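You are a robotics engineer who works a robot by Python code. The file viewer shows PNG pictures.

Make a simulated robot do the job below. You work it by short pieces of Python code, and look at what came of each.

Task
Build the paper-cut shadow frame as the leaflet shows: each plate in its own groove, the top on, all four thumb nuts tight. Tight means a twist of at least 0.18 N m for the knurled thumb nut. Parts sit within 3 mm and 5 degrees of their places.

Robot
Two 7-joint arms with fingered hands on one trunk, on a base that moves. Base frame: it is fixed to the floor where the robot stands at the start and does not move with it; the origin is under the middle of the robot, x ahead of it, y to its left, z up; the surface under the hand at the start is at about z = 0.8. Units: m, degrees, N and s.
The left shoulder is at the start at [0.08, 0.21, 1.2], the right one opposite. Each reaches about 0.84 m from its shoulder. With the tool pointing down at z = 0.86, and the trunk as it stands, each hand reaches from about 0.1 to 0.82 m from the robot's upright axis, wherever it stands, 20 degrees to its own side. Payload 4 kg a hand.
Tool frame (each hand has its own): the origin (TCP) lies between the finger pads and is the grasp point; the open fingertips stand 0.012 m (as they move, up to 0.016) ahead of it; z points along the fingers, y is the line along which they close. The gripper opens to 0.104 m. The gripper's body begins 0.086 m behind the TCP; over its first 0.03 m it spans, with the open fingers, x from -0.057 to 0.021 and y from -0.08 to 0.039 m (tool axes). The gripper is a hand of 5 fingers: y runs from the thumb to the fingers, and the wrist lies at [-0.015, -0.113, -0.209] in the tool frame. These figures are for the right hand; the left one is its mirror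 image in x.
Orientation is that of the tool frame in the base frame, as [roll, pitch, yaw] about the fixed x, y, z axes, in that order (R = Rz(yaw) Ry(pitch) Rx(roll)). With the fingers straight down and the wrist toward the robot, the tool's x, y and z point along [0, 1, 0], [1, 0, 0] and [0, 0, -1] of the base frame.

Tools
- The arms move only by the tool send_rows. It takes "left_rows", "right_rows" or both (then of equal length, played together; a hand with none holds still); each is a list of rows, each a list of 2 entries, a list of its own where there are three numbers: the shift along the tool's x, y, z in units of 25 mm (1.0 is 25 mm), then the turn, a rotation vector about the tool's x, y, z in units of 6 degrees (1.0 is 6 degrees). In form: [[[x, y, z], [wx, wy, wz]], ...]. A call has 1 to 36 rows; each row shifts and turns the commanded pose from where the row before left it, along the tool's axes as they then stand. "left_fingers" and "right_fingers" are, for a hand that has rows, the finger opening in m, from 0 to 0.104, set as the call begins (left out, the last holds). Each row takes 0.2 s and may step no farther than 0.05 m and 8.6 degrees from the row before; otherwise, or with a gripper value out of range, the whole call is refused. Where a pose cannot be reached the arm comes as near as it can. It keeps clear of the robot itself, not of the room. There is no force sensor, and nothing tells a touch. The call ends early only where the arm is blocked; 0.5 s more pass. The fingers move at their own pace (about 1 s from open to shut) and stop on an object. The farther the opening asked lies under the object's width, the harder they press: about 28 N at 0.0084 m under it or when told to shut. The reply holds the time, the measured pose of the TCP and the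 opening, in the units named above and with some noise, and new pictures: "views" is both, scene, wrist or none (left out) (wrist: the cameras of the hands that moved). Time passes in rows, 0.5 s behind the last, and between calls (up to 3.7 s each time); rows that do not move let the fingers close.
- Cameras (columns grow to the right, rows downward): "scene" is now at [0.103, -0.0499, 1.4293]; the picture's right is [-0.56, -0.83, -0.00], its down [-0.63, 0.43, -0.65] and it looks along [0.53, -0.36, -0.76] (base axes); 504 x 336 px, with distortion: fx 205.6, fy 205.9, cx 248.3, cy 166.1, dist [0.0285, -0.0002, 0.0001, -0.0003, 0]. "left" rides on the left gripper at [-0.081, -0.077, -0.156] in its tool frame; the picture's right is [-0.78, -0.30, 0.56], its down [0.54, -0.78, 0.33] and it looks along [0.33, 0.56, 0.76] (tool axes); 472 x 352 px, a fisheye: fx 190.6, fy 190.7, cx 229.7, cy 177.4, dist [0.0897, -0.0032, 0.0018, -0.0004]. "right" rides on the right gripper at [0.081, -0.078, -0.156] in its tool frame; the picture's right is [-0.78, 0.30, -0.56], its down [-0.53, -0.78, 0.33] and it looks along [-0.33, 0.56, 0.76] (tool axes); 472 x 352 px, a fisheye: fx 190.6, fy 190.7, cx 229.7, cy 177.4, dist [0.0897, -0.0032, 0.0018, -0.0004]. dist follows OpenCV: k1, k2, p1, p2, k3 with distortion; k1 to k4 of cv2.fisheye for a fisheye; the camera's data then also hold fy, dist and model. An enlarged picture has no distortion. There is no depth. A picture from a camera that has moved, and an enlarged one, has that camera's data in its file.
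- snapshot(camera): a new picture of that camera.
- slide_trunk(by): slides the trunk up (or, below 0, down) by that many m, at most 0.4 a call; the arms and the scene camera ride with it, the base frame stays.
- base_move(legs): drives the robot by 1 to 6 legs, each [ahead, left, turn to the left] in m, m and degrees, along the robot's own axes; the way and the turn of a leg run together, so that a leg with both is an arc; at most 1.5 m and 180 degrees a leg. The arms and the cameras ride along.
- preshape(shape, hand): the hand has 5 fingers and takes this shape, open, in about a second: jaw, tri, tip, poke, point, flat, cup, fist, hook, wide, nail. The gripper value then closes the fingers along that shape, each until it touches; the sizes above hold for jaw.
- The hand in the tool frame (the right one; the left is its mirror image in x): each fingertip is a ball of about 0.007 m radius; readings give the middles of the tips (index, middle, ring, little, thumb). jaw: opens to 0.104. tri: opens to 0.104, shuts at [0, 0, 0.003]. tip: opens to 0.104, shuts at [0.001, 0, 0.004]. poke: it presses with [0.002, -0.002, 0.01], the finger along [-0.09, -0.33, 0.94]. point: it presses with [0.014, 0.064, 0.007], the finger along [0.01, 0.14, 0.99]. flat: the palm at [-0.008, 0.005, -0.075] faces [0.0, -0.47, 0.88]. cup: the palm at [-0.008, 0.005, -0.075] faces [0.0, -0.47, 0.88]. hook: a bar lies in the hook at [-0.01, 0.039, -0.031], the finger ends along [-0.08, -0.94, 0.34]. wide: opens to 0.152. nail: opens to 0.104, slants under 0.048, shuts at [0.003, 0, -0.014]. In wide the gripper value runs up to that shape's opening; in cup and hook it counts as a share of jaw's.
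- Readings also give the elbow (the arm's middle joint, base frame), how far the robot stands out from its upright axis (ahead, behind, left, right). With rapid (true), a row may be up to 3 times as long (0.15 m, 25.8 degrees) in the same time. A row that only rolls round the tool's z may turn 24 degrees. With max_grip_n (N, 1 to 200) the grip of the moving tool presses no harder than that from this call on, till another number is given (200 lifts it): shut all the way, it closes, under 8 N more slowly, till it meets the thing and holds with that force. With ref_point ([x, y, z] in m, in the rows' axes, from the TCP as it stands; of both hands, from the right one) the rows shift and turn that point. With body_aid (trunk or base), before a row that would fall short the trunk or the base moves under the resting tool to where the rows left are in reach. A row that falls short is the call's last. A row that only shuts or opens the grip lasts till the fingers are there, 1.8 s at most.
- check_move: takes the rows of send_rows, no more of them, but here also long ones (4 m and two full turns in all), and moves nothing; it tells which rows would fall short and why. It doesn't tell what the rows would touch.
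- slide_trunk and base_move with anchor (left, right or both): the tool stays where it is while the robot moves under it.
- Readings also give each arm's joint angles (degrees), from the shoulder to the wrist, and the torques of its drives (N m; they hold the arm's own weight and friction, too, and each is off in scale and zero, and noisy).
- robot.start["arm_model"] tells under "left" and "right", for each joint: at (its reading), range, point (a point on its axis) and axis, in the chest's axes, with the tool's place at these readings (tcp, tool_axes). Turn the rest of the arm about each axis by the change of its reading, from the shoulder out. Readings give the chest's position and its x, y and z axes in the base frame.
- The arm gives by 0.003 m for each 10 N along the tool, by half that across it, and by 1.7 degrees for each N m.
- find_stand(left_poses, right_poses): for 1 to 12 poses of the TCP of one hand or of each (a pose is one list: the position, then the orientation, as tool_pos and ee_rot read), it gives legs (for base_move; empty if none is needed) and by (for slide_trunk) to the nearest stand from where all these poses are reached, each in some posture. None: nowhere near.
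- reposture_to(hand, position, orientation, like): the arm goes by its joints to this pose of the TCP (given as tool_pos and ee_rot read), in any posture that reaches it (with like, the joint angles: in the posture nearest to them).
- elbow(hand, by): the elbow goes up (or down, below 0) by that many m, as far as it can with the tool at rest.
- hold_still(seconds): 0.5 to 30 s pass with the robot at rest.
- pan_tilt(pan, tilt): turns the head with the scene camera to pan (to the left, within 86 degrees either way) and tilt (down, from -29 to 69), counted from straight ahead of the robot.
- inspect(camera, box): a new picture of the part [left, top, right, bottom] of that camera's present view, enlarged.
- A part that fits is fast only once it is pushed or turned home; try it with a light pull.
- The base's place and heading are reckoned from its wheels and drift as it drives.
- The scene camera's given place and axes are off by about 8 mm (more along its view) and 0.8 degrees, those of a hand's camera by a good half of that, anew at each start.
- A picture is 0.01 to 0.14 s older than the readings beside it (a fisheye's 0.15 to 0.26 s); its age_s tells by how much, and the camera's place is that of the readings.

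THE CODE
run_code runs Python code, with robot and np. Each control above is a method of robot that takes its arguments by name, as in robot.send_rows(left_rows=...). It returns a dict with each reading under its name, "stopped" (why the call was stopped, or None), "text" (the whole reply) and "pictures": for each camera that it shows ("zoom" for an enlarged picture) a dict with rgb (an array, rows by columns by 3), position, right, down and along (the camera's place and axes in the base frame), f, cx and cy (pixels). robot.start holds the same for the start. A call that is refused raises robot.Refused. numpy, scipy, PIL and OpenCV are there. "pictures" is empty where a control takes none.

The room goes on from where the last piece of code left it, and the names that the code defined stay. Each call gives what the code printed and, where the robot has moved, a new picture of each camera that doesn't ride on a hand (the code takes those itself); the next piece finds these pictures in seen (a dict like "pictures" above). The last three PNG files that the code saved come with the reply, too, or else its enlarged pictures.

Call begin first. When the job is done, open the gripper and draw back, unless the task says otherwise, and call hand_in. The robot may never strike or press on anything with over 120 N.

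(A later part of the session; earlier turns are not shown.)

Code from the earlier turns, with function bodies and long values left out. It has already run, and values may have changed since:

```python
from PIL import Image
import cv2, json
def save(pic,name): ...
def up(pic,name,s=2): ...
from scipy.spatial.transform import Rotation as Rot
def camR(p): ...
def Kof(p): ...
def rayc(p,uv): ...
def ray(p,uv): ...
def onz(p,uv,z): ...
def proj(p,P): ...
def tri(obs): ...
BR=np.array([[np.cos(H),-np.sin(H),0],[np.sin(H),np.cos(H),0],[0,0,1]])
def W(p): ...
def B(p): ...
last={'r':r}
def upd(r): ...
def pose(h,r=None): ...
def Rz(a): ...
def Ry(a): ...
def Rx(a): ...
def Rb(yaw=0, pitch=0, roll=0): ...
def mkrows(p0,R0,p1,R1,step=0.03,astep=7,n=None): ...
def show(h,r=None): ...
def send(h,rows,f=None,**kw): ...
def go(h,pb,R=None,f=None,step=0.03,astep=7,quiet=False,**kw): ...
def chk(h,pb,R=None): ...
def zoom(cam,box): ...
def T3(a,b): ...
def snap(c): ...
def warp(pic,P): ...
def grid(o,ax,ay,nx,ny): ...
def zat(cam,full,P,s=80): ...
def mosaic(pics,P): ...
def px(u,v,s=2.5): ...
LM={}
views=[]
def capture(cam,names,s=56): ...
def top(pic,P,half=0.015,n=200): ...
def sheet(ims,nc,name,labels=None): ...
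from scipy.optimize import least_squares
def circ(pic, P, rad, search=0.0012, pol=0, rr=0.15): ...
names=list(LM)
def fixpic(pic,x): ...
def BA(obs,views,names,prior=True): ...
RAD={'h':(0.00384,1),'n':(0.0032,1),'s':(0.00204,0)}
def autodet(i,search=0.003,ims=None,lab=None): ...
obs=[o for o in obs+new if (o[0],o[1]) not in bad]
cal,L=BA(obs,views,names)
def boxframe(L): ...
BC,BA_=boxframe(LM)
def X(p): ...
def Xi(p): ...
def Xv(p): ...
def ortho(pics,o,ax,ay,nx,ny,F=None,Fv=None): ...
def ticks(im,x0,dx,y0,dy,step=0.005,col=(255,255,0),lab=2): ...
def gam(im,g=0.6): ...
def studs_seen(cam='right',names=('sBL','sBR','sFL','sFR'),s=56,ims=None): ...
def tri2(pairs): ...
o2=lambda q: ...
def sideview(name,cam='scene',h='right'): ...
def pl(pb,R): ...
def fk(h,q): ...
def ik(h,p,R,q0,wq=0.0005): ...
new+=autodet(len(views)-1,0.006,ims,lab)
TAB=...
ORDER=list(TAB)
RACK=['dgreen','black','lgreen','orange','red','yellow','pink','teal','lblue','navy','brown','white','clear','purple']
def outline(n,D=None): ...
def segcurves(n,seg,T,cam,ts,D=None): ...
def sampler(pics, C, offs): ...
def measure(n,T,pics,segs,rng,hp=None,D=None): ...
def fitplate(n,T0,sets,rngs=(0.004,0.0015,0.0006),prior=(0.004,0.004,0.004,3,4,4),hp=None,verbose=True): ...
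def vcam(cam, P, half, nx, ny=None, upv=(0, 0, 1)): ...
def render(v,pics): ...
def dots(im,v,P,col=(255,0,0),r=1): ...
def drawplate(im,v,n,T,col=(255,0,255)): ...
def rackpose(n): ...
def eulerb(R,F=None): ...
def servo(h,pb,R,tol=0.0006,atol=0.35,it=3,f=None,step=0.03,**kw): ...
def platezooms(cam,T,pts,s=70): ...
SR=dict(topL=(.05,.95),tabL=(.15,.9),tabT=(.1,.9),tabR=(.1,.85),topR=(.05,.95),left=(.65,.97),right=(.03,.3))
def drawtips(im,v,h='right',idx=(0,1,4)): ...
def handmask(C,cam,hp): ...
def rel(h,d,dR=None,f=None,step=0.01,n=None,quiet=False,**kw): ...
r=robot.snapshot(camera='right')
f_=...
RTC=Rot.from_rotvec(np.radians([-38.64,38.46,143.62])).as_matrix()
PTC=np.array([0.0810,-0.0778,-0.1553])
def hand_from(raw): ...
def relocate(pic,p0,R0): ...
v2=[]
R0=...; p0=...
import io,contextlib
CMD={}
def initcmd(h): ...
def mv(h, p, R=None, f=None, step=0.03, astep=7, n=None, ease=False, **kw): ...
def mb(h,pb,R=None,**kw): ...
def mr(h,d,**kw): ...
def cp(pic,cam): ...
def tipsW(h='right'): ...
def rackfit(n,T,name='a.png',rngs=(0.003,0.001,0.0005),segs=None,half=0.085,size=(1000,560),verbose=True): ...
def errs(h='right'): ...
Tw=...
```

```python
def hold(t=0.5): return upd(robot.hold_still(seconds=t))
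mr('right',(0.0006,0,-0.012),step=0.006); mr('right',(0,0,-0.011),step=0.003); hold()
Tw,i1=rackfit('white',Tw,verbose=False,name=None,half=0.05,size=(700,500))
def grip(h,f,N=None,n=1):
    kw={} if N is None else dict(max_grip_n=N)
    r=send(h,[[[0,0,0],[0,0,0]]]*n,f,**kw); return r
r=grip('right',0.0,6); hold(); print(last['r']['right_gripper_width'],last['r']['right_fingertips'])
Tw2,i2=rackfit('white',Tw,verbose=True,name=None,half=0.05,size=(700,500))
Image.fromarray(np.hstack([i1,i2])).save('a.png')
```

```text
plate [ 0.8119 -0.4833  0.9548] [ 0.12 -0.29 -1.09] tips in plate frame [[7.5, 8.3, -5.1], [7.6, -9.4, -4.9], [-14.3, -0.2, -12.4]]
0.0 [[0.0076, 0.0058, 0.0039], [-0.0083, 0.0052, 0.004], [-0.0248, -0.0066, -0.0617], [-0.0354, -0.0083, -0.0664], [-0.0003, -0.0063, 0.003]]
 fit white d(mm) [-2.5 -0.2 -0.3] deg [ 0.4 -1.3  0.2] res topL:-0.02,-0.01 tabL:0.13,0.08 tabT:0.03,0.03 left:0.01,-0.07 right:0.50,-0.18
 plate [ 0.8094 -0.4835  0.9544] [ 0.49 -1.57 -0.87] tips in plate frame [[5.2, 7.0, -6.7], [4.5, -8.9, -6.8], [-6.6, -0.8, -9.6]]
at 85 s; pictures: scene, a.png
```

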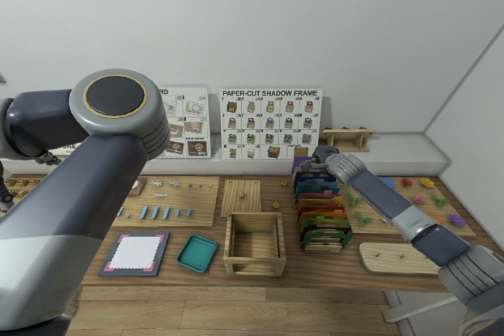

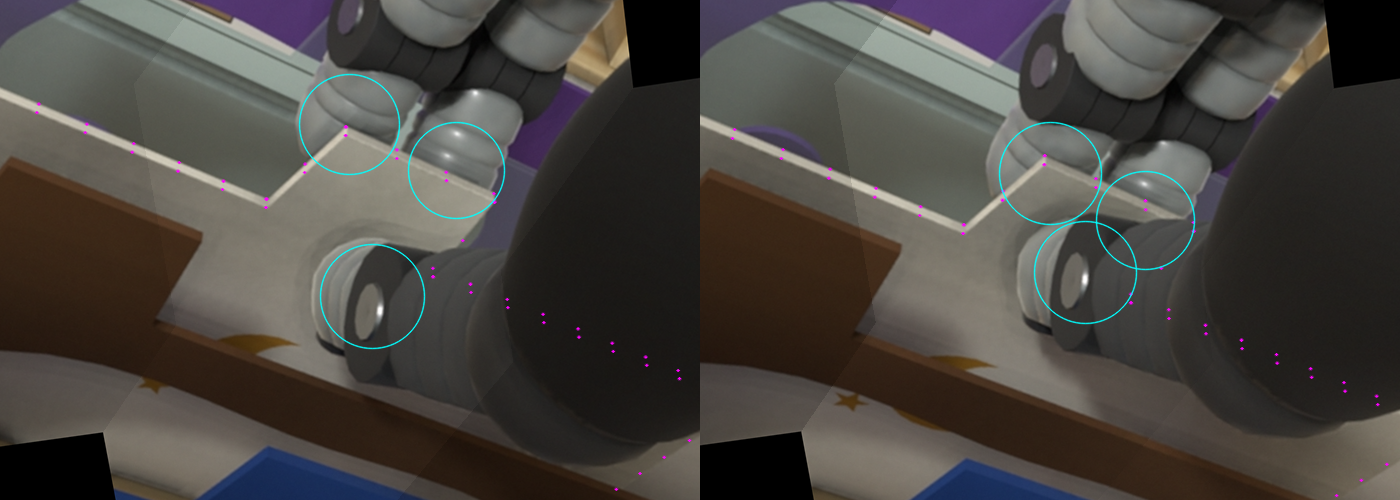

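```python
PM=np.array([0,-0.0003,0.0035])
def mid(h='right'): return CMD[h][0]+CMD[h][1]@PM
def mvmid(m,R,**kw): return mv('right',m-R@PM,R,**kw)
m0=mid()
mvmid(m0+W([0.001,0,0.009]),Rb(-1.2,20),step=0.003)
mvmid(m0+W([0.002,0,0.016]),Rb(-1.2,5),astep=3)
hold()
Tg=(Tw2[0]+W([0.002,0,0.016]),BR@Rz(-1.2))
Tw3,i1=rackfit('white',Tg,name='a.png')
print(last['r']['right_gripper_width'],last['r']['right_fingertips'])
```

```text
fit white d(mm) [-1.5  0.5  1.1] deg [ 2.9 -0.1 -0.6] res topL:-0.01,0.01 tabL:0.01,0.02 tabT:-0.01,0.00 left:-0.03,0.02
 plate [ 0.8099 -0.4829  0.9715] [ 2.94 -0.08 -1.84] tips in plate frame [[6.7, 8.4, -9.6], [6.3, -9.6, -9.3], [-5.5, -1.1, -9.2]]
0.0 [[0.0091, 0.006, 0.0039], [-0.0089, 0.0054, 0.0045], [-0.024, -0.0036, -0.0647], [-0.0372, -0.0054, -0.0711], [-0.0003, -0.0063, 0.003]]
at 88 s; pictures: scene, a.png
```

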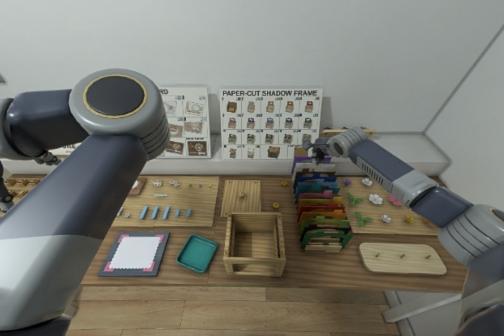

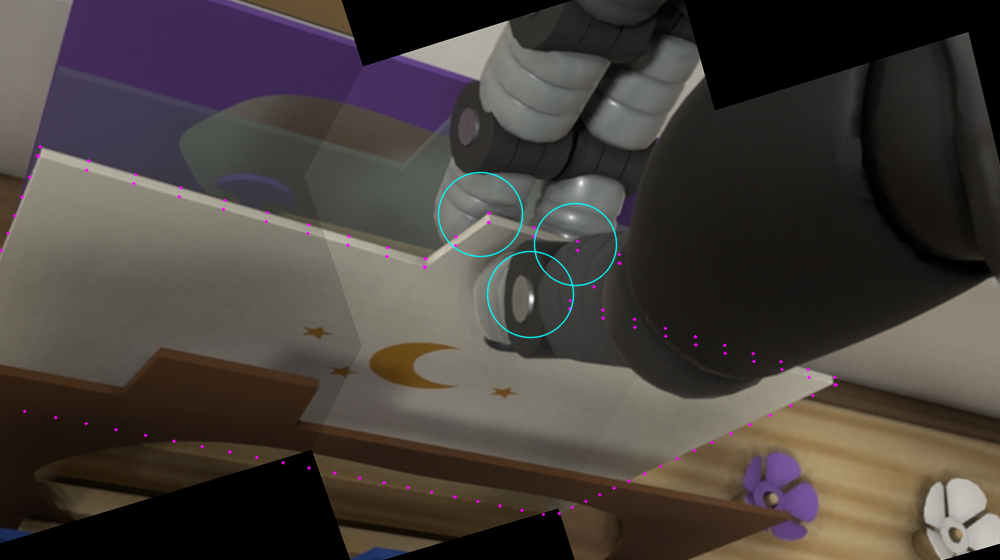

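```python
def inhand(T): p0,R0=CMD['right']; return R0.T@(T[0]-p0),R0.T@T[1]
def held(G): p0,R0=CMD['right']; return p0+R0@G[0],R0@G[1]
G=inhand(Tw3)
mr('right',(0,0,0.03),step=0.008); mr('right',(0,0,0.10),step=0.02)
mb('right',[0.60,-0.245,1.105],Rb(-1.5,5)); hold()
SH=dict(topL=(.05,.95),tabL=(.15,.9),topR=(.05,.95),left=(.03,.97),right=(.03,.97),bot=(.03,.97))
def handfit(n,G,name='a.png',rngs=(0.004,0.0015,0.0006),prior=(.002,.003,.003,4,4,3),size=(1000,620),verbose=True):
    T=held(G); full,zs=platezooms('right',T,[(0.06,-0.01),(0.055,-0.085),(-0.05,-0.075),(0,0)],76)
    p0,R0=CMD['right']
    T2,e=fitplate(n,T,[(zs,SH)],rngs=rngs,prior=prior,hp=(p0,R0,0.006),verbose=verbose)
    print(' plate(box)',np.round(Xi(T2[0])*1000,1),eulerb(T2[1],Rz(BA_)),'tips',np.round(((tipsW()[[0,1,4]]-T2[0])@T2[1]-[0,TAB[n],0.018])*1000,1).tolist())
    v=vcam(full['position'],T[0]+T[1]@[0,0.005,-0.035],0.095,size[0],size[1],W([1,0,0])); im=render(v,zs); drawplate(im,v,n,T2)
    if name: Image.fromarray(im).save(name)
    return inhand(T2),e,im,zs
G2,e,im,zs=handfit('white',G)
```

```text
fit white d(mm) [0.7 0.  0.1] deg [-1.5 -0.6 -3.8] res topL:0.11,-0.08 tabL:-0.05,-0.06 left:-0.03,0.04 right:-0.00,-0.02 bot:-0.01,0.04
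 plate(box) [  59.5   -1.2 1092.9] [ 1.46 -0.52 -4.48] tips [[6.8, 8.7, -9.8], [5.7, -8.5, -8.9], [-5.6, -1.8, -10.1]]
at 95 s; pictures: scene, a.png
```

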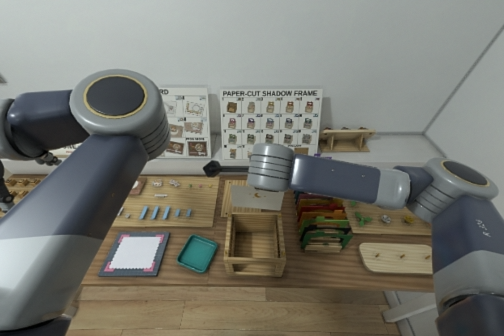

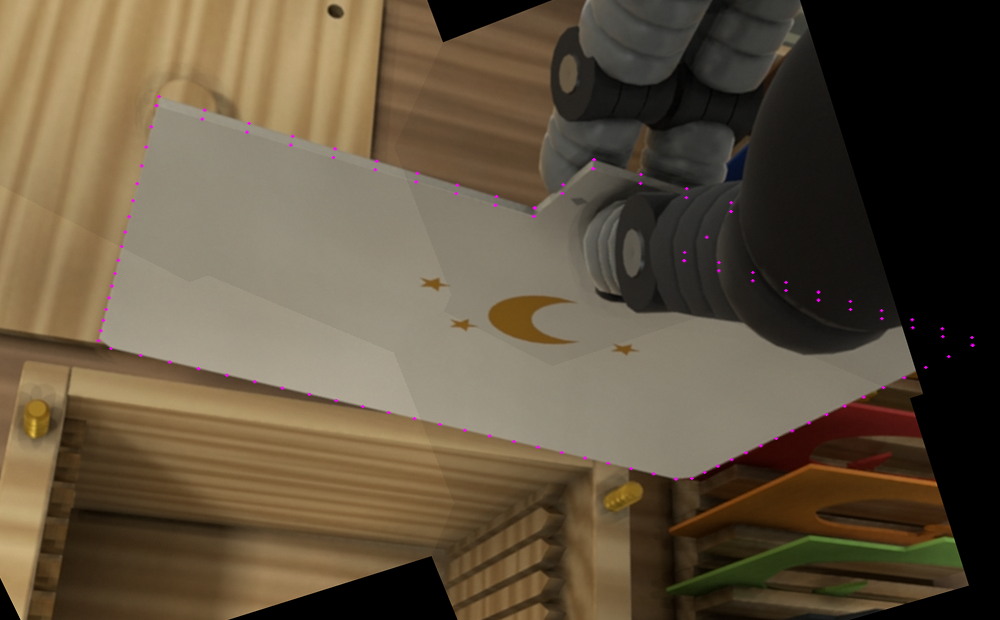

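```python
G=G2
STUD={n:Xi(LM[n]) for n in ['sBL','sBR','sFL','sFR']}; print(STUD)
BOX=(BC.copy(),Rz(BA_))   # box pose as seen in the commanded frame (z offset in BC[2])
def Xb(p): return BOX[0]+np.array(p,float)@BOX[1].T
def Xbi(p): return (np.array(p,float)-BOX[0])@BOX[1]
def putplate(G,xyz,rot=None,**kw):
    Rp=BOX[1] if rot is None else BOX[1]@Rot.from_euler('xyz',rot,degrees=True).as_matrix()
    R=Rp@G[1].T; return mv('right',Xb(xyz)-R@G[0],R,**kw)
def locate_box(cam='right',names=('sBL','sBR','sFL','sFR'),thr=1.45,full=None,search=0.003):
    full=full or cp(snap(cam),cam); O=[];ims=[]
    for n in names:
        P=Xb(STUD[n]); u,v=proj(full,P)
        if cam!='scene' and np.hypot(u-230,v-177)>215: continue
        q=cp(zat(cam,full,P,56),cam)
        Q,rad,sc,im=circ(q,P,0.00204,search,0,0.03); Q,rad,sc,im=circ(q,Q,0.00204,0.0004,0,0.03)
        cv2.putText(im,'%s %.1f'%(n,sc),(2,12),cv2.FONT_HERSHEY_SIMPLEX,.45,(255,255,255),1); ims.append(im)
        if sc>thr: O.append((n,Q,q))
    o=np.array(full['position']); c=Xb([0,0,0.9524])
    def mk(x):
        R=Rot.from_rotvec(x[3:]).as_matrix(); return c+x[:3]+R@(BOX[0]-c),R@BOX[1]
    def rs(x):
        p,R=mk(x); out=[]
        for n,Q,q in O:
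            P=p+R@STUD[n]; d=(Q-o)/np.linalg.norm(Q-o); out.append(np.cross(P-o,d))
        return np.array(out)
    pr=np.array([.002,.002,.0015,np.radians(.15),np.radians(.15),np.radians(.4)])
    s=least_squares(lambda x:np.r_[rs(x).ravel()/0.0001,x/pr],np.zeros(6),loss='soft_l1',f_scale=2,x_scale=pr)
    s=least_squares(lambda x:np.r_[rs(x).ravel()/0.0001,x/pr],s.x,loss='cauchy',f_scale=2,x_scale=pr)
    print(' box',cam,'d',np.round(B(s.x[:3])*1000,2),np.round(np.degrees(B(s.x[3:])),2),{n:round(float(np.linalg.norm(e))*1000,2) for (n,_,_),e in zip(O,rs(s.x))})
    return mk(s.x),np.hstack(ims),O
putplate(G,[0.065,0,0.945+0.105],step=0.015); hold()
BOX,sim,O=locate_box()
G2,e,im,zs=handfit('white',G,rngs=(0.002,0.001,0.0005))
T=held(G2); print('rel',np.round(Xbi(T[0])*1000,2),eulerb(T[1],BOX[1]))
BS,sim2,O=locate_box('scene')
def scenepics(P,s=72):
    full=cp(snap('scene'),'scene'); z=cp(zat('scene',full,P,s),'scene')
    # carry the scene camera into the commanded frame by the box pose
    R=BOX[1]@BS[1].T; q=dict(z); q['position']=BOX[0]+R@(z['position']-BS[0]); q['right'],q['down'],q['along']=(R@camR(z)).T; return q
zs_=scenepics(Xb([0.065,0,0.96]),80)
v=vcam(zs_['position'],Xb([0.065,0,0.96]),0.11,1000,620); im2=render(v,[zs_]); drawplate(im2,v,'white',T); dots(im2,v,Xb(list(STUD.values())),(0,255,0))
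Image.fromarray(im2).save('b.png'); Image.fromarray(np.hstack([sim,sim2])).save('c.png')
```

```text
{'sBL': array([0.0599, 0.0819, 0.9523]), 'sBR': array([ 0.0599, -0.0819,  0.9524]), 'sFL': array([-0.0599,  0.0819,  0.9525]), 'sFR': array([-0.0599, -0.0819,  0.9524])}
 box right d [0.03 2.51 0.46] [-0.04  0.08  0.15] {'sBL': 0.04, 'sBR': 0.03, 'sFL': 0.08, 'sFR': 0.07}
 fit white d(mm) [-0.   0.1 -0.1] deg [ 0.   0.1 -0.1] res topL:0.09,-0.10 tabL:0.02,0.02 left:-0.00,-0.00 right:0.01,0.00 bot:-0.04,0.03
 plate(box) [  65.     0.1 1049.9] [ 0.01  0.07 -0.12] tips [[6.8, 8.6, -9.6], [5.7, -8.5, -8.8], [-5.6, -1.8, -9.9]]
rel [  64.88   -2.67 1049.48] [ 0.05 -0.01 -0.27]
 box scene d [ 0.2  -1.77 -0.11] [-0.07  0.06 -0.2 ] {'sBL': 0.06, 'sBR': 0.03, 'sFL': 0.05, 'sFR': 0.03}
at 96 s; pictures: scene, a.png, b.png, c.png
```

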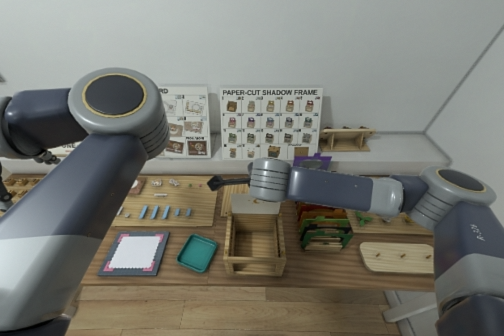

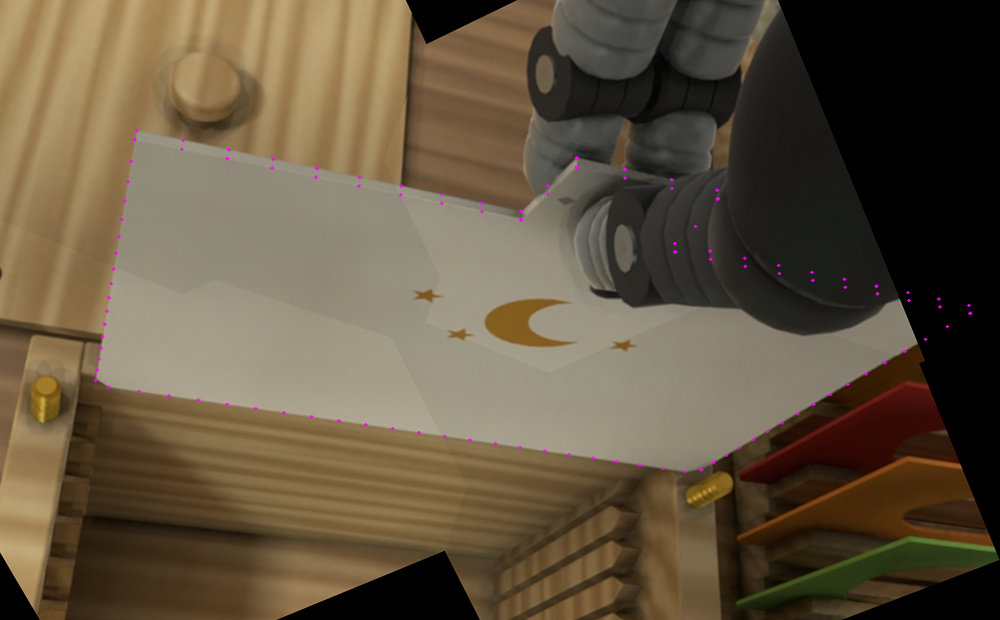

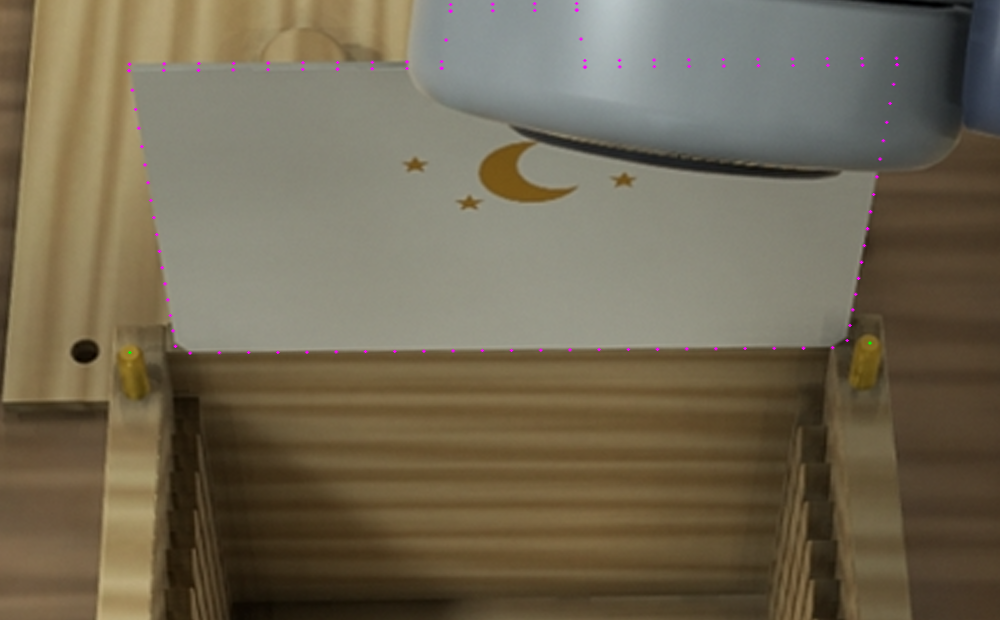

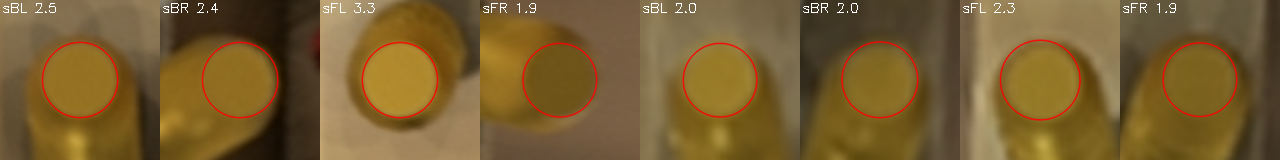

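```python
G=G2
def relpose(G):
    T=held(G); b=Xbi(T[0]+T[1]@[0,0,-0.105]); return np.round(Xbi(T[0])*1000,1),np.round(b*1000,1),eulerb(T[1],BOX[1])
putplate(G,[0.065,0,0.942+0.105],step=0.01); putplate(G,[0.065,0,0.921+0.105],step=0.005); hold()
BOX,sim,O=locate_box()
G2,e,im,zs=handfit('white',G,rngs=(0.0015,0.0006),name=None); print(relpose(G2))
if e.max()<0.5 and np.abs(relpose(G2)[1][:2]-[65,0]).max()<1.2:
    G=G2
    putplate(G,[0.065,0,0.920+0.105],step=0.004); putplate(G,[0.065,0,0.895+0.105],step=0.004); hold()
    BOX,sim,O=locate_box()
    G2,e,im,zs=handfit('white',G,rngs=(0.003,0.0015,0.0006)); print(relpose(G2))
else: Image.fromarray(im).save('a.png')
```

```text
box right d [ 0.84 -0.82 -0.22] [-0.03  0.05 -0.2 ] {'sBL': 0.02, 'sBR': 0.04, 'sFL': 0.03, 'sFR': 0.03}
 fit white d(mm) [-0.1 -0.4 -0.3] deg [-0.4  0.4  0.6] res topL:0.00,0.00 tabL:-0.00,-0.00 left:0.00,0.00 right:0.00,0.00 bot:-0.00,-0.00
 plate(box) [  65.     2.4 1026. ] [-0.45  0.47  0.71] tips [[6.9, 8.8, -9.2], [6.2, -8.8, -9.5], [-5.6, -1.5, -9.6]]
(array([  64. ,    0.6, 1026. ]), array([ 63.3,  -0.1, 921. ]), array([-0.38,  0.34,  0.76]))
at 99 s; pictures: scene, a.png
```

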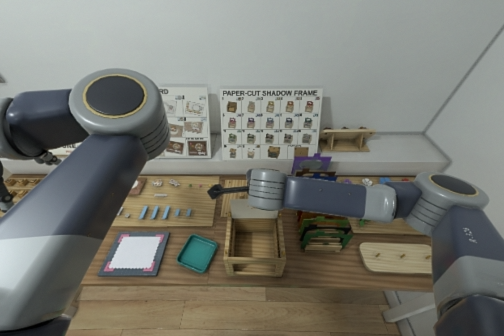

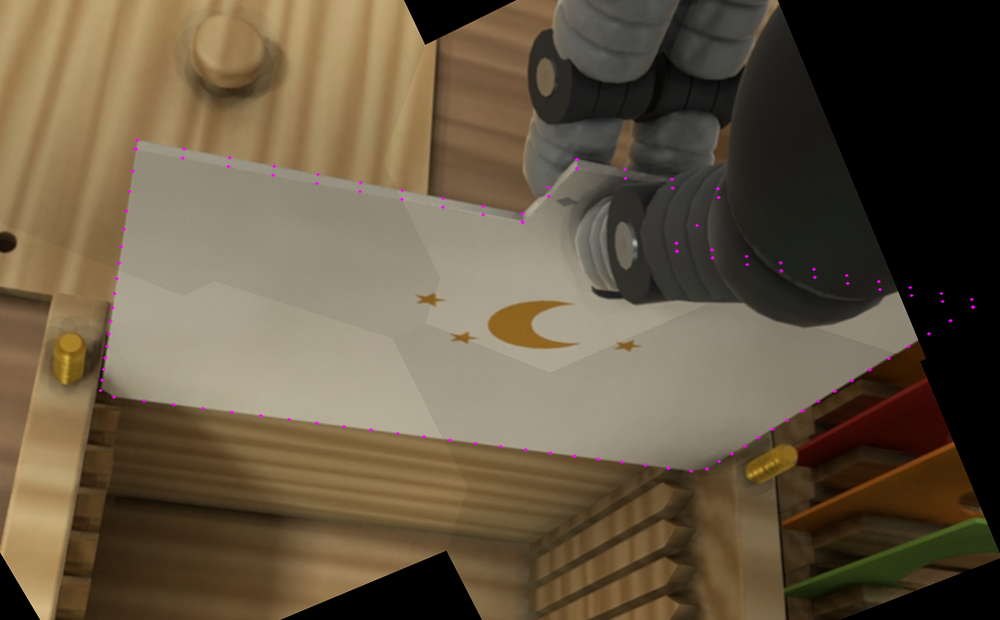

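```python
G=G2
putplate(G,[0.065,0,0.920+0.105],step=0.004); putplate(G,[0.065,0,0.895+0.105],step=0.004); hold()
BOX,sim,O=locate_box()
G2,e,im,zs=handfit('white',G,rngs=(0.003,0.0015,0.0006)); print(relpose(G2))
```

```text
box right d [ 0.08  0.32 -0.06] [0.28 0.04 0.09] {'sBL': 0.05, 'sBR': 0.05, 'sFL': 0.05, 'sFR': 0.05}
 fit white d(mm) [-0.  -0.3 -0.1] deg [ 0.5 -0.   0.2] res topL:-0.00,0.00 tabL:0.00,0.00 left:0.00,0.00 right:0.00,0.00 bot:-0.00,-0.00
 plate(box) [  65.9    1.4 1000. ] [0.45 0.1  0.14] tips [[5.6, 8.0, -9.3], [6.2, -8.4, -9.3], [-6.8, -1.0, -8.6]]
(array([  64.9,   -0.5, 1000. ]), array([ 65. ,  -0.1, 895. ]), array([ 0.24, -0.07,  0.1 ]))
at 102 s; pictures: scene, a.png
```

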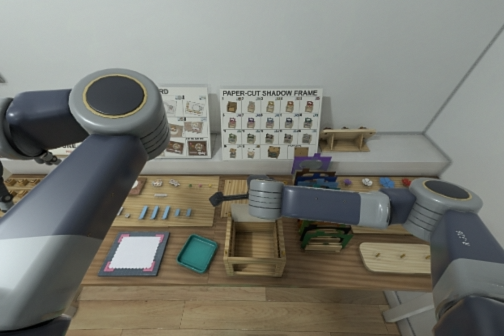

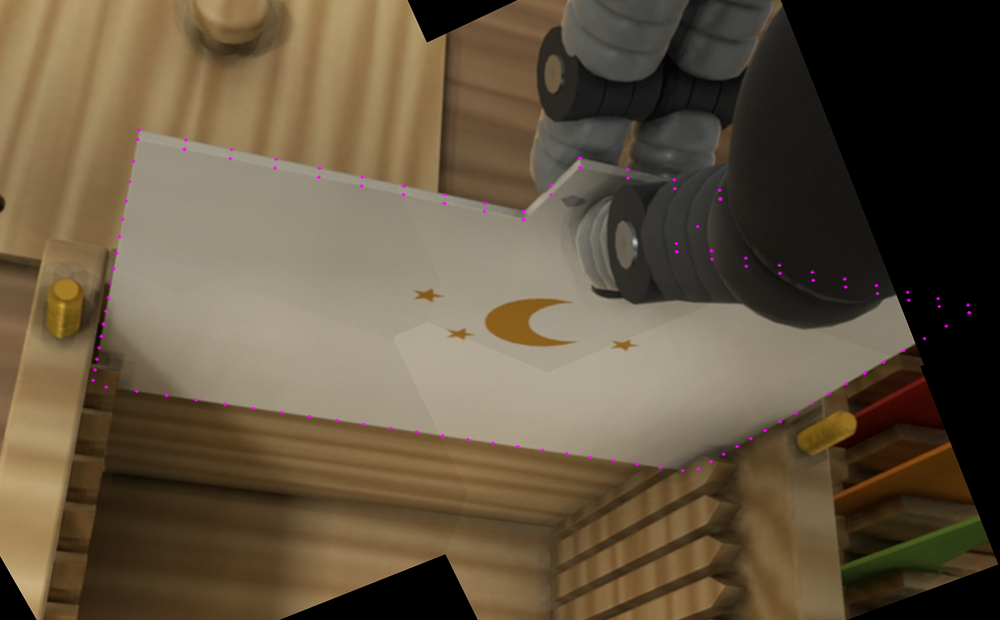

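```python
G=G2
putplate(G,[0.065,0,0.833+0.105],step=0.008); hold()
T0=held(G); Tq,_=rackfit('white',T0,name=None); print(np.round(Xbi(Tq[0])*1000,1))
grip('right',0.010,n=3); hold()
mr('right',(0,0,0.05),step=0.015); hold()
BOX,sim,O=locate_box()
def seatfit(n,k,name='a.png',z=0.913):
    T=(Xb([0.065-0.01*k,0,z]),BOX[1])
    full,zs=platezooms('right',T,[(0.05,0),(-0.045,0)],80)
    p0,R0=CMD['right']
    S=dict(topL=(.1,.95),tabL=(.15,.9),tabT=(.1,.9),tabR=(.1,.85),topR=(.05,.9))
    T2,e=fitplate(n,T,[(zs,S)],rngs=(0.002,0.001,0.0005),prior=(.0003,.0007,.004,.5,0.4,0.2),hp=(p0,R0,0.012))
    print(' seat',n,np.round(Xbi(T2[0])*1000,1),eulerb(T2[1],BOX[1]))
    v=vcam(full['position'],T[0],0.1,1000,500,W([1,0,0])); im=render(v,zs); drawplate(im,v,n,T2)
    if name: Image.fromarray(im).save(name)
    return T2,im
Ts,_=seatfit('white',0)
```

```text
fit white d(mm) [ 0.  -0.4 -0. ] deg [-0.2 -0.   0.4] res topL:-0.00,0.00 tabL:-0.00,0.00 tabT:0.10,-0.09 left:0.04,-0.04
 plate [ 0.6067 -0.241   0.9379] [-0.02  0.12 -1.04] tips in plate frame [[5.9, 8.9, -9.7], [6.2, -8.1, -9.3], [-6.2, -1.4, -7.9]]
[ 65.   -0.4 938. ]
 box right d [ 0.01  0.76 -0.54] [-0.09  0.03 -0.02] {'sBL': 0.05, 'sBR': 0.03, 'sFL': 0.03, 'sFR': 0.02}
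 fit white d(mm) [0.1 0.9 3.5] deg [ 0.3 -0.1 -0.2] res topL:-0.01,-0.03 tabL:0.03,-0.13 tabT:0.06,0.05 tabR:0.00,0.00 topR:-0.04,0.03
 seat white [ 65.1   0.9 916.5] [ 0.26 -0.06 -0.17]
at 108 s; pictures: scene, a.png
```

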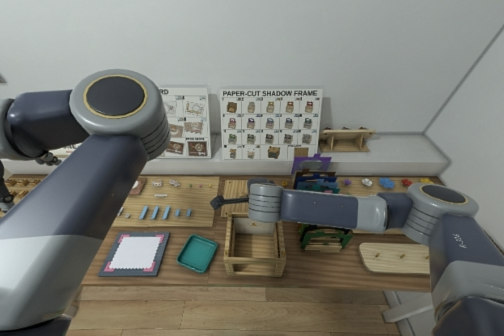

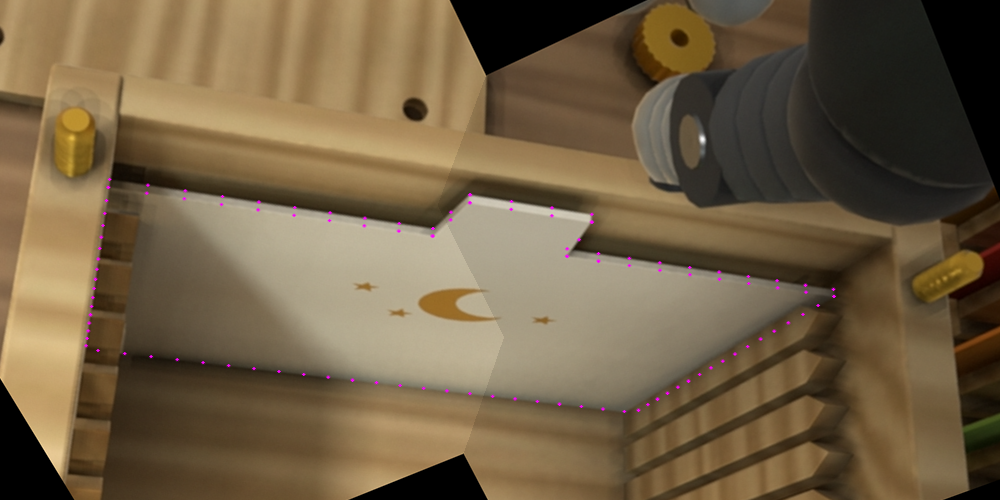

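```python
def rackpose(n):
    k=RACK.index(n)-11
    return W(np.array([0.8100,-0.4835,0.9552])+Rz(-1.2)@[0.0235*k,0,0.004*k]),BR@Rz(-1.2)
def tiptarget(T,n,R,xf,dy,zf):
    # TCP position so that the mean of index & middle tips is at (xf,dy,zf) from the tab's top centre
    ft=np.array(last['r']['right_fingertips']); m=(ft[0]+ft[1])/2; m[0]=0
    return T[0]+T[1]@np.array([xf,TAB[n]+dy,0.018+zf])-R@m
def hover(n,pitch,dy=0,xf=0.0098,name='a.png'):
    T=rackpose(n); R=Rb(-1.2,pitch)
    p=B(CMD['right'][0]); t=B(tiptarget(T,n,R,xf,dy,0.035))
    if p[2]<1.025: mb('right',[p[0],p[1],1.025],step=0.02)
    mb('right',[t[0],t[1],max(t[2],1.025)],R,f=0.008)
    if t[2]<1.025: mb('right',t,R,step=0.02)
    hold()
    T,i1=rackfit(n,T,name=None,size=(700,400),rngs=(0.004,0.0015,0.0006))
    mv('right',tiptarget(T,n,R,xf,dy,0.018),R,step=0.01); hold()
    T2,i2=rackfit(n,T,name=None,size=(700,400),rngs=(0.0015,0.0006))
    if name: Image.fromarray(np.hstack([i1,i2])).save(name)
    return T2,R
Ty,Ry_=hover('yellow',12,dy=-0.001)
```

```text
fit yellow d(mm) [0.8 0.7 0.5] deg [0.4 0.  0.3] res topL:-0.02,0.03 tabL:0.17,0.06 tabT:-0.04,-0.03 tabR:-0.08,-0.08 topR:0.04,0.05 left:-0.00,-0.02 right:0.17,-0.01
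 plate [ 0.6699 -0.4799  0.9317] [ 0.41  0.01 -0.89] tips in plate frame [[6.9, 7.7, 34.3], [7.3, -10.5, 34.6], [-15.3, -1.0, 30.9]]
 fit yellow d(mm) [-0.3 -1.  -0.9] deg [-0.  -0.1 -0. ] res topL:-0.01,-0.01 tabL:0.15,-0.02 tabT:0.04,0.04 left:0.03,-0.04 right:0.15,-0.08
 plate [ 0.6696 -0.4809  0.9308] [ 0.38 -0.12 -0.91] tips in plate frame [[9.9, 9.0, 18.7], [10.4, -9.2, 19.1], [-12.3, 0.3, 15.3]]
at 115 s; pictures: scene, a.png
```

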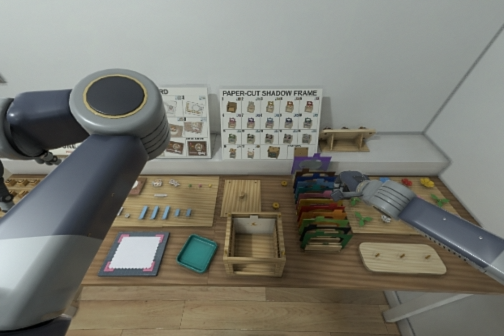

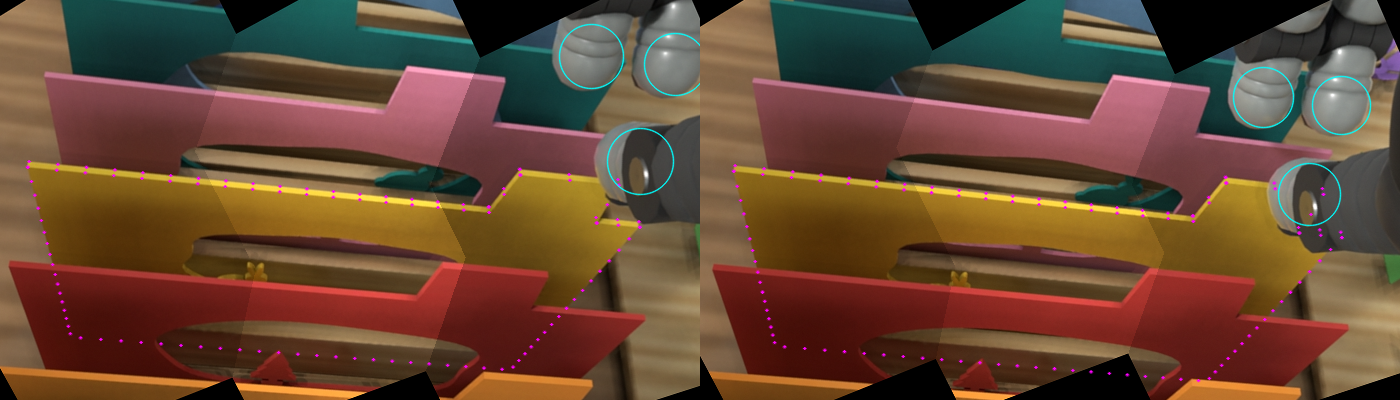

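```python
for i,n in enumerate(ORDER[1:13]): TAB[n]=-0.05+i*0.1/11
def take(n,T,R,dy=0,xf=0.0098,zf=-0.004,N=8):
    mv('right',tiptarget(T,n,R,xf,dy,0.008),R,step=0.005)
    mv('right',tiptarget(T,n,R,xf,dy,zf),R,step=0.003)
    grip('right',0.0,N); hold()
    ft=np.array(last['r']['right_fingertips']); print(' closed',last['r']['right_gripper_width'],np.round(((tipsW()[[0,1,4]]-T[0])@T[1]-[0,TAB[n],0.018])*1000,1).tolist())
    m0=mid(); dx=-((m0-T[0])@T[1])[0]
    mvmid(m0+T[1]@[dx/2,0,0.009],R,step=0.003)
    mvmid(m0+T[1]@[dx,0,0.016],Rb(-1.2,5),astep=3)
    G=inhand((T[0]+[0,0,0.016],T[1]))
    mr('right',(0,0,0.03),step=0.008)
    p=B(CMD['right'][0]); mb('right',[p[0],p[1],1.118],step=0.02)
    return G
def carry(n,G,k,name='a.png'):
    putplate(G,[0.065-0.01*k,0,1.10],step=0.025); hold()
    # coarse search over the plate's turn in the grip
    G2,e,im,zs=handfit(n,G,rngs=(0.007,0.003,0.0012,0.0006),prior=(.002,.003,.003,5,5,5),name=name)
    return G2,e
G=take('yellow',Ty,Ry_,dy=-0.001)
G,e=carry('yellow',G,1)
```

```text
closed 0.0011 [[4.5, 7.5, -4.9], [4.2, -10.7, -4.0], [-7.8, -1.2, -6.1]]
 fit yellow d(mm) [ 0.3  0.2 -0.2] deg [-2.4  1.3 -1.3] res topL:-0.00,0.00 tabL:-0.00,-0.00 left:0.00,0.00 right:0.00,-0.00 bot:-0.00,-0.00
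 plate(box) [  56.7    2.7 1099.2] [-2.27  1.5  -1.31] tips [[5.6, 8.2, -7.5], [5.8, -10.1, -6.8], [-6.2, -2.1, -7.3]]
at 127 s; pictures: scene, a.png
```

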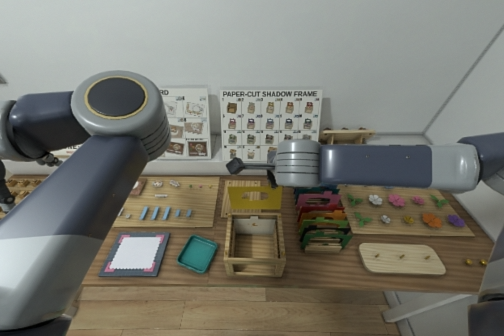

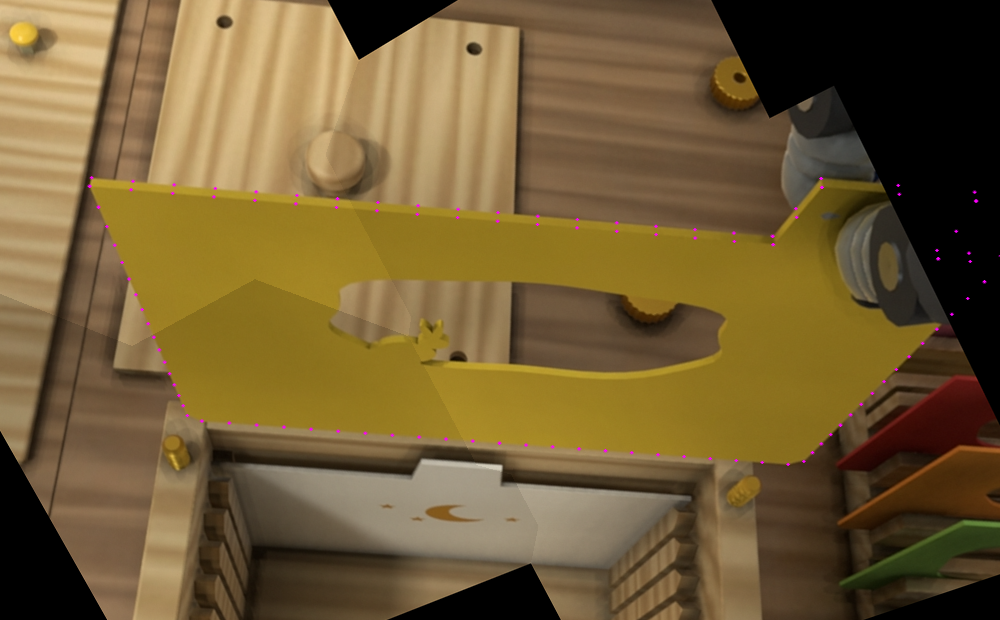

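```python
def corners_err(G,k):
    T=held(G); c=np.array([Xbi(T[0]+T[1]@[0,s*0.075,-0.105]) for s in (1,-1)])
    return (c[:,0]-(0.065-0.01*k))*1000, c[:,1].mean()*1000, c[:,2]*1000
def insert(n,G,k,stages=(0.945,0.921,0.897)):
    global BOX
    x=0.065-0.01*k; ims=[]
    for zb in stages:
        for att in range(3):
            zc=Xbi(held(G)[0])[2]-0.105
            if zc<0.95 and zc-zb>0.008: putplate(G,[x,0,zc-0.002+0.105],step=0.004)
            putplate(G,[x,0,zb+0.105],step=0.015 if zb>0.94 else 0.004); hold()
            BOX,sim,O=locate_box()
            G2,e,im,zs=handfit(n,G,rngs=(0.003,0.0012,0.0006),name=None,size=(700,430),verbose=False)
            ex,ey,ez=corners_err(G2,k); sh=np.linalg.norm(G2[0]-G[0])*1000; an=np.degrees(Rot.from_matrix(G[1].T@G2[1]).magnitude())
            print(' zb',zb,'ex',np.round(ex,1),'ey %.1f'%ey,'z',np.round(ez,1),'shift %.1f %.1f'%(sh,an),'res %.2f'%e.max(),'studs',len(O))
            if len(O)<2 or np.sort(e)[-3]>0.35 or len(e)<8 or (zb<0.94 and (sh>2.5 or an>2.5)):
                Image.fromarray(im).save('a.png'); Image.fromarray(sim).save('b.png'); raise RuntimeError('check')
            G=G2; last['G']=G
            if np.abs(ex).max()<(2.0 if zb>0.91 else 1.5) and abs(ey)<(2.0 if zb>0.94 else 1.2): break
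        else:
            Image.fromarray(im).save('a.png'); raise RuntimeError('no convergence')
    ims.append(im)
    T=held(G); tz=((tipsW()[[0,1,4]]-T[0])@T[1])[:,2].min()
    ztop=0.9375+0.0095-tz
    putplate(G,[x,0,ztop],step=0.008); hold()
    Tq,iq=rackfit(n,held(G),name=None,verbose=False,segs=dict(topL=(.05,.95),tabL=(.15,.9),tabT=(.1,.9),topR=(.05,.95)))
    dz=Xbi(Tq[0])[2]-ztop; print(' before release top %.4f dz %.1f'%(ztop,dz*1000))
    if dz>0.004:
        Image.fromarray(iq).save('a.png'); raise RuntimeError('stuck')
    grip('right',0.008,n=3); hold()
    mr('right',(0,0,0.012),step=0.006); mr('right',(0,0,0.05),step=0.02); hold()
    BOX,sim,O=locate_box()
    Ts,im2=seatfit(n,k,name=None,z=0.916)
    Image.fromarray(np.hstack([ims[0],cv2.resize(im2,(860,430))])).save('a.png')
    return Ts
Ts=insert('yellow',G,1)
```

```text
box right d [ 1.3  -2.22 -1.6 ] [0.02 0.01 0.17] {'sBL': 0.7, 'sBR': 1.74, 'sFL': 0.14, 'sFR': 0.05}
 plate(box) [  56.3    2.6 1049.3] [-0.08  0.31  0.02] tips [[5.5, 8.2, -7.5], [5.7, -10.1, -6.9], [-6.3, -2.1, -7.4]]
 zb 0.945 ex [-1.3 -1.7] ey 1.6 z [946.2 946.8] shift 0.1 0.2 res 0.05 studs 4
 box right d [-1.18 -1.47  0.39] [-0.01 -0.11 -0.3 ] {'sBL': 0.06, 'sBR': 0.09, 'sFL': 0.02, 'sFR': 0.06}
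 plate(box) [  57.6    0.5 1023.4] [-0.3   0.19  0.14] tips [[5.5, 8.3, -7.4], [5.7, -10.0, -6.9], [-6.3, -2.0, -7.3]]
 zb 0.921 ex [0.9 1.5] ey 0.9 z [919.5 920.6] shift 0.5 0.4 res 0.06 studs 4
 box right d [ 0.43  0.9  -1.15] [0.89 0.52 0.32] {'sBL': 0.11, 'sBR': 2.11, 'sFL': 0.32, 'sFR': 0.13}
 plate(box) [  56.2   -1.3 1000.6] [ 0.56 -0.16 -0.03] tips [[5.5, 8.5, -7.4], [5.6, -9.8, -6.8], [-6.4, -1.8, -7.2]]
 zb 0.897 ex [0.9 0.3] ey -1.4 z [898.4 899.6] shift 0.3 0.5 res 0.21 studs 4
 box right d [-0.17  0.88  0.22] [-0.01  0.03 -0.35] {'sBL': 0.52, 'sBR': 0.9, 'sFL': 0.12, 'sFR': 0.06}
 plate(box) [ 57.1  -0.4 998.6] [ 0.6   0.78 -0.03] tips [[5.6, 8.3, -7.6], [5.8, -10.1, -7.1], [-6.2, -2.1, -7.5]]
 zb 0.897 ex [-0.1  0.2] ey -1.1 z [896.2 897.3] shift 0.2 0.5 res 0.04 studs 4
 plate [ 0.597  -0.2415  0.9333] [ 0.98  0.63 -1.54] tips in plate frame [[5.5, 8.3, -7.4], [5.7, -10.0, -7.0], [-6.3, -2.1, -7.4]]
 before release top 0.9366 dz -0.2
 box right d [-0.32  1.31  0.76] [ 0.31  0.22 -0.04] {'sBL': 0.13, 'sBR': 0.15, 'sFL': 0.47, 'sFR': 0.14}
 fit yellow d(mm) [ 0.  -0.3  2.7] deg [-0.5 -0.3  0.4] res topL:0.04,-0.08 tabL:0.02,0.01 tabT:0.09,0.09 tabR:-0.08,0.07 topR:-0.14,-0.14
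 seat yellow [ 55.   -0.3 918.7] [-0.5  -0.28  0.44]
at 143 s; pictures: scene, a.png
```

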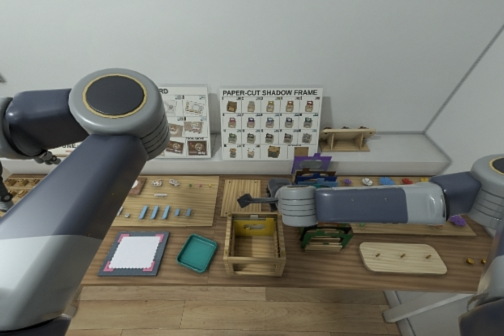

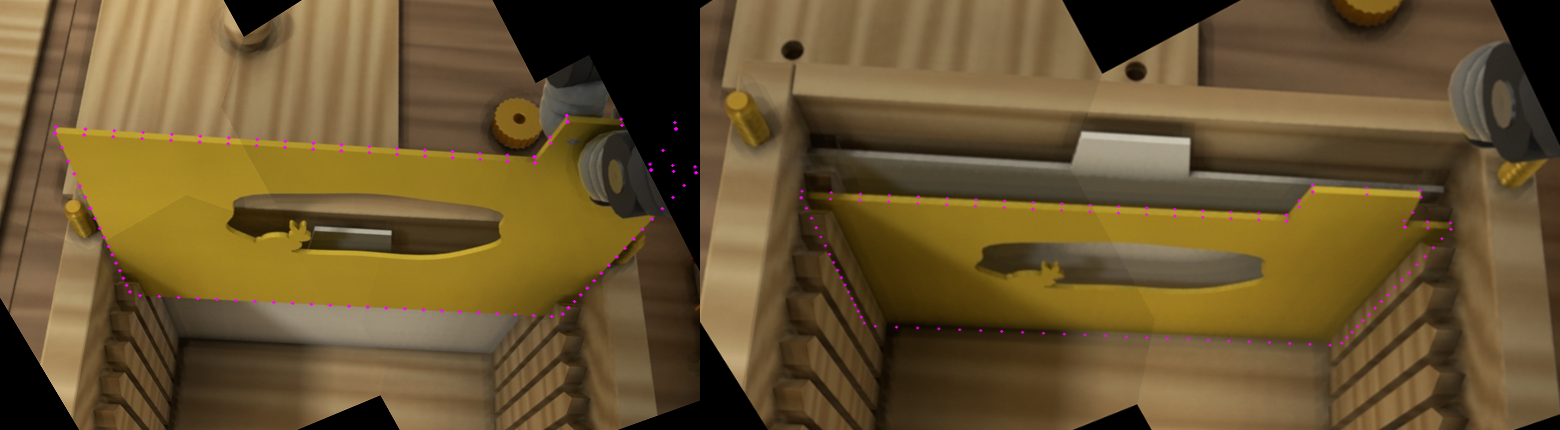

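```python
REF={n:Xi(LM[n]) for n in LM}
def plate_hides(P,cam,T,n):
    if T is None: return False
    a=(cam-T[0])@T[1]; b=(P-T[0])@T[1]
    if b[0]*a[0]>0 and abs(b[0])>0.003: return False
    q=a+(b-a)*(a[0]/(a[0]-b[0]))
    return abs(q[1])<0.075+0.0035 and -0.105-0.008<q[2]<0.03
def locate_box(cam='right',T=None,names=('sBL','sBR','sFL','sFR','hFL','hBL','hBR'),search=0.003,verbose=True):
    full=cp(snap(cam),cam); O=[];ims=[]; o=np.array(full['position'])
    for n in names:
        P=Xb(REF[n]); u,v=proj(full,P)
        if cam!='scene' and (np.hypot(u-230,v-177)>212 or not 12<v<340): continue
        if plate_hides(P,o,T,n): continue
        if n[0]=='h':
            if len(O)>=4: continue
            q=Xbi(o+(P-o)*(o[2]-0.9356)/(o[2]-P[2]))
            if q[0]<0.083 and abs(q[1])<0.095: continue
        if cam=='right' and not all(handmask(P+W([[0.004,0,0],[-0.004,0,0],[0,0.004,0],[0,-0.004,0]]),o,(*CMD['right'],0.011))): continue
        q=cp(zat(cam,full,P,56),cam); rad,pol=RAD[n[0]]
        Q,r_,sc,im=circ(q,P,rad,search,pol,0.03); Q,r_,sc,im=circ(q,Q,rad,0.0004,pol,0.03)
        cv2.putText(im,'%s %.1f'%(n,sc),(2,12),cv2.FONT_HERSHEY_SIMPLEX,.45,(255,255,255),1); ims.append(im)
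        if sc>(1.45 if n[0]=='s' else 2.2): O.append((n,Q,q))
    c=Xb([0,0,0.9524])
    def mk(x):
        R=Rot.from_rotvec(x[3:]).as_matrix(); return c+x[:3]+R@(BOX[0]-c),R@BOX[1]
    def rs(x):
        p,R=mk(x); return np.array([np.cross(p+R@REF[n]-o,(Q-o)/np.linalg.norm(Q-o)) for n,Q,q in O])
    pr=np.array([.002,.002,.002,np.radians(.3),np.radians(.3),np.radians(.4)]); sg=np.array([[0.0001 if n[0]=='s' else 0.00025] for n,_,_ in O])
    f=lambda x:np.r_[(rs(x)/sg).ravel(),x/pr,mk(x)[1][:2,2]/np.radians(.25)]
    s=least_squares(f,np.zeros(6),loss='soft_l1',f_scale=1.5,x_scale=pr)
    s=least_squares(f,s.x,loss='cauchy',f_scale=1.5,x_scale=pr)
    e=np.linalg.norm(rs(s.x),axis=1)*1000
    if verbose or e.max()>0.4: print(' box d',np.round(B(s.x[:3])*1000,1),np.round(np.degrees(B(s.x[3:])),1),' '.join('%s:%.2f'%(n,x) for (n,_,_),x in zip(O,e)))
    return mk(s.x),np.hstack(ims),[a for a,x in zip(O,e) if x<0.4]
mv('right',Xb([0.03,-0.055,1.03]),Rb(-1.5,5)); hold()
BOX,sim,O=locate_box(); Image.fromarray(sim).save('b.png')
Ts,im=seatfit('white',0,name=None,z=0.916); Ts,im=seatfit('yellow',1,z=0.916)
```

```text
box d [0.9 1.7 1.6] [-1.2 -0.8 -0. ] sBL:0.03 sFL:0.02 sFR:0.01
 fit white d(mm) [-0.   0.9  0.7] deg [ 0.4  0.1 -0.3] res topL:0.03,-0.01 tabL:0.05,-0.19 tabT:-0.01,-0.03 tabR:0.02,-0.06 topR:-0.21,0.20
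 seat white [ 65.    0.9 916.7] [ 0.4   0.08 -0.26]
 fit yellow d(mm) [-0.  -0.1  0.6] deg [-0.4  0.1  0.2] res topL:0.03,0.01 tabL:0.00,0.01 tabT:-0.05,-0.05 tabR:-0.14,0.14 topR:0.00,-0.00
 seat yellow [ 55.   -0.1 916.6] [-0.38  0.08  0.2 ]
at 144 s; pictures: scene, b.png, a.png
```

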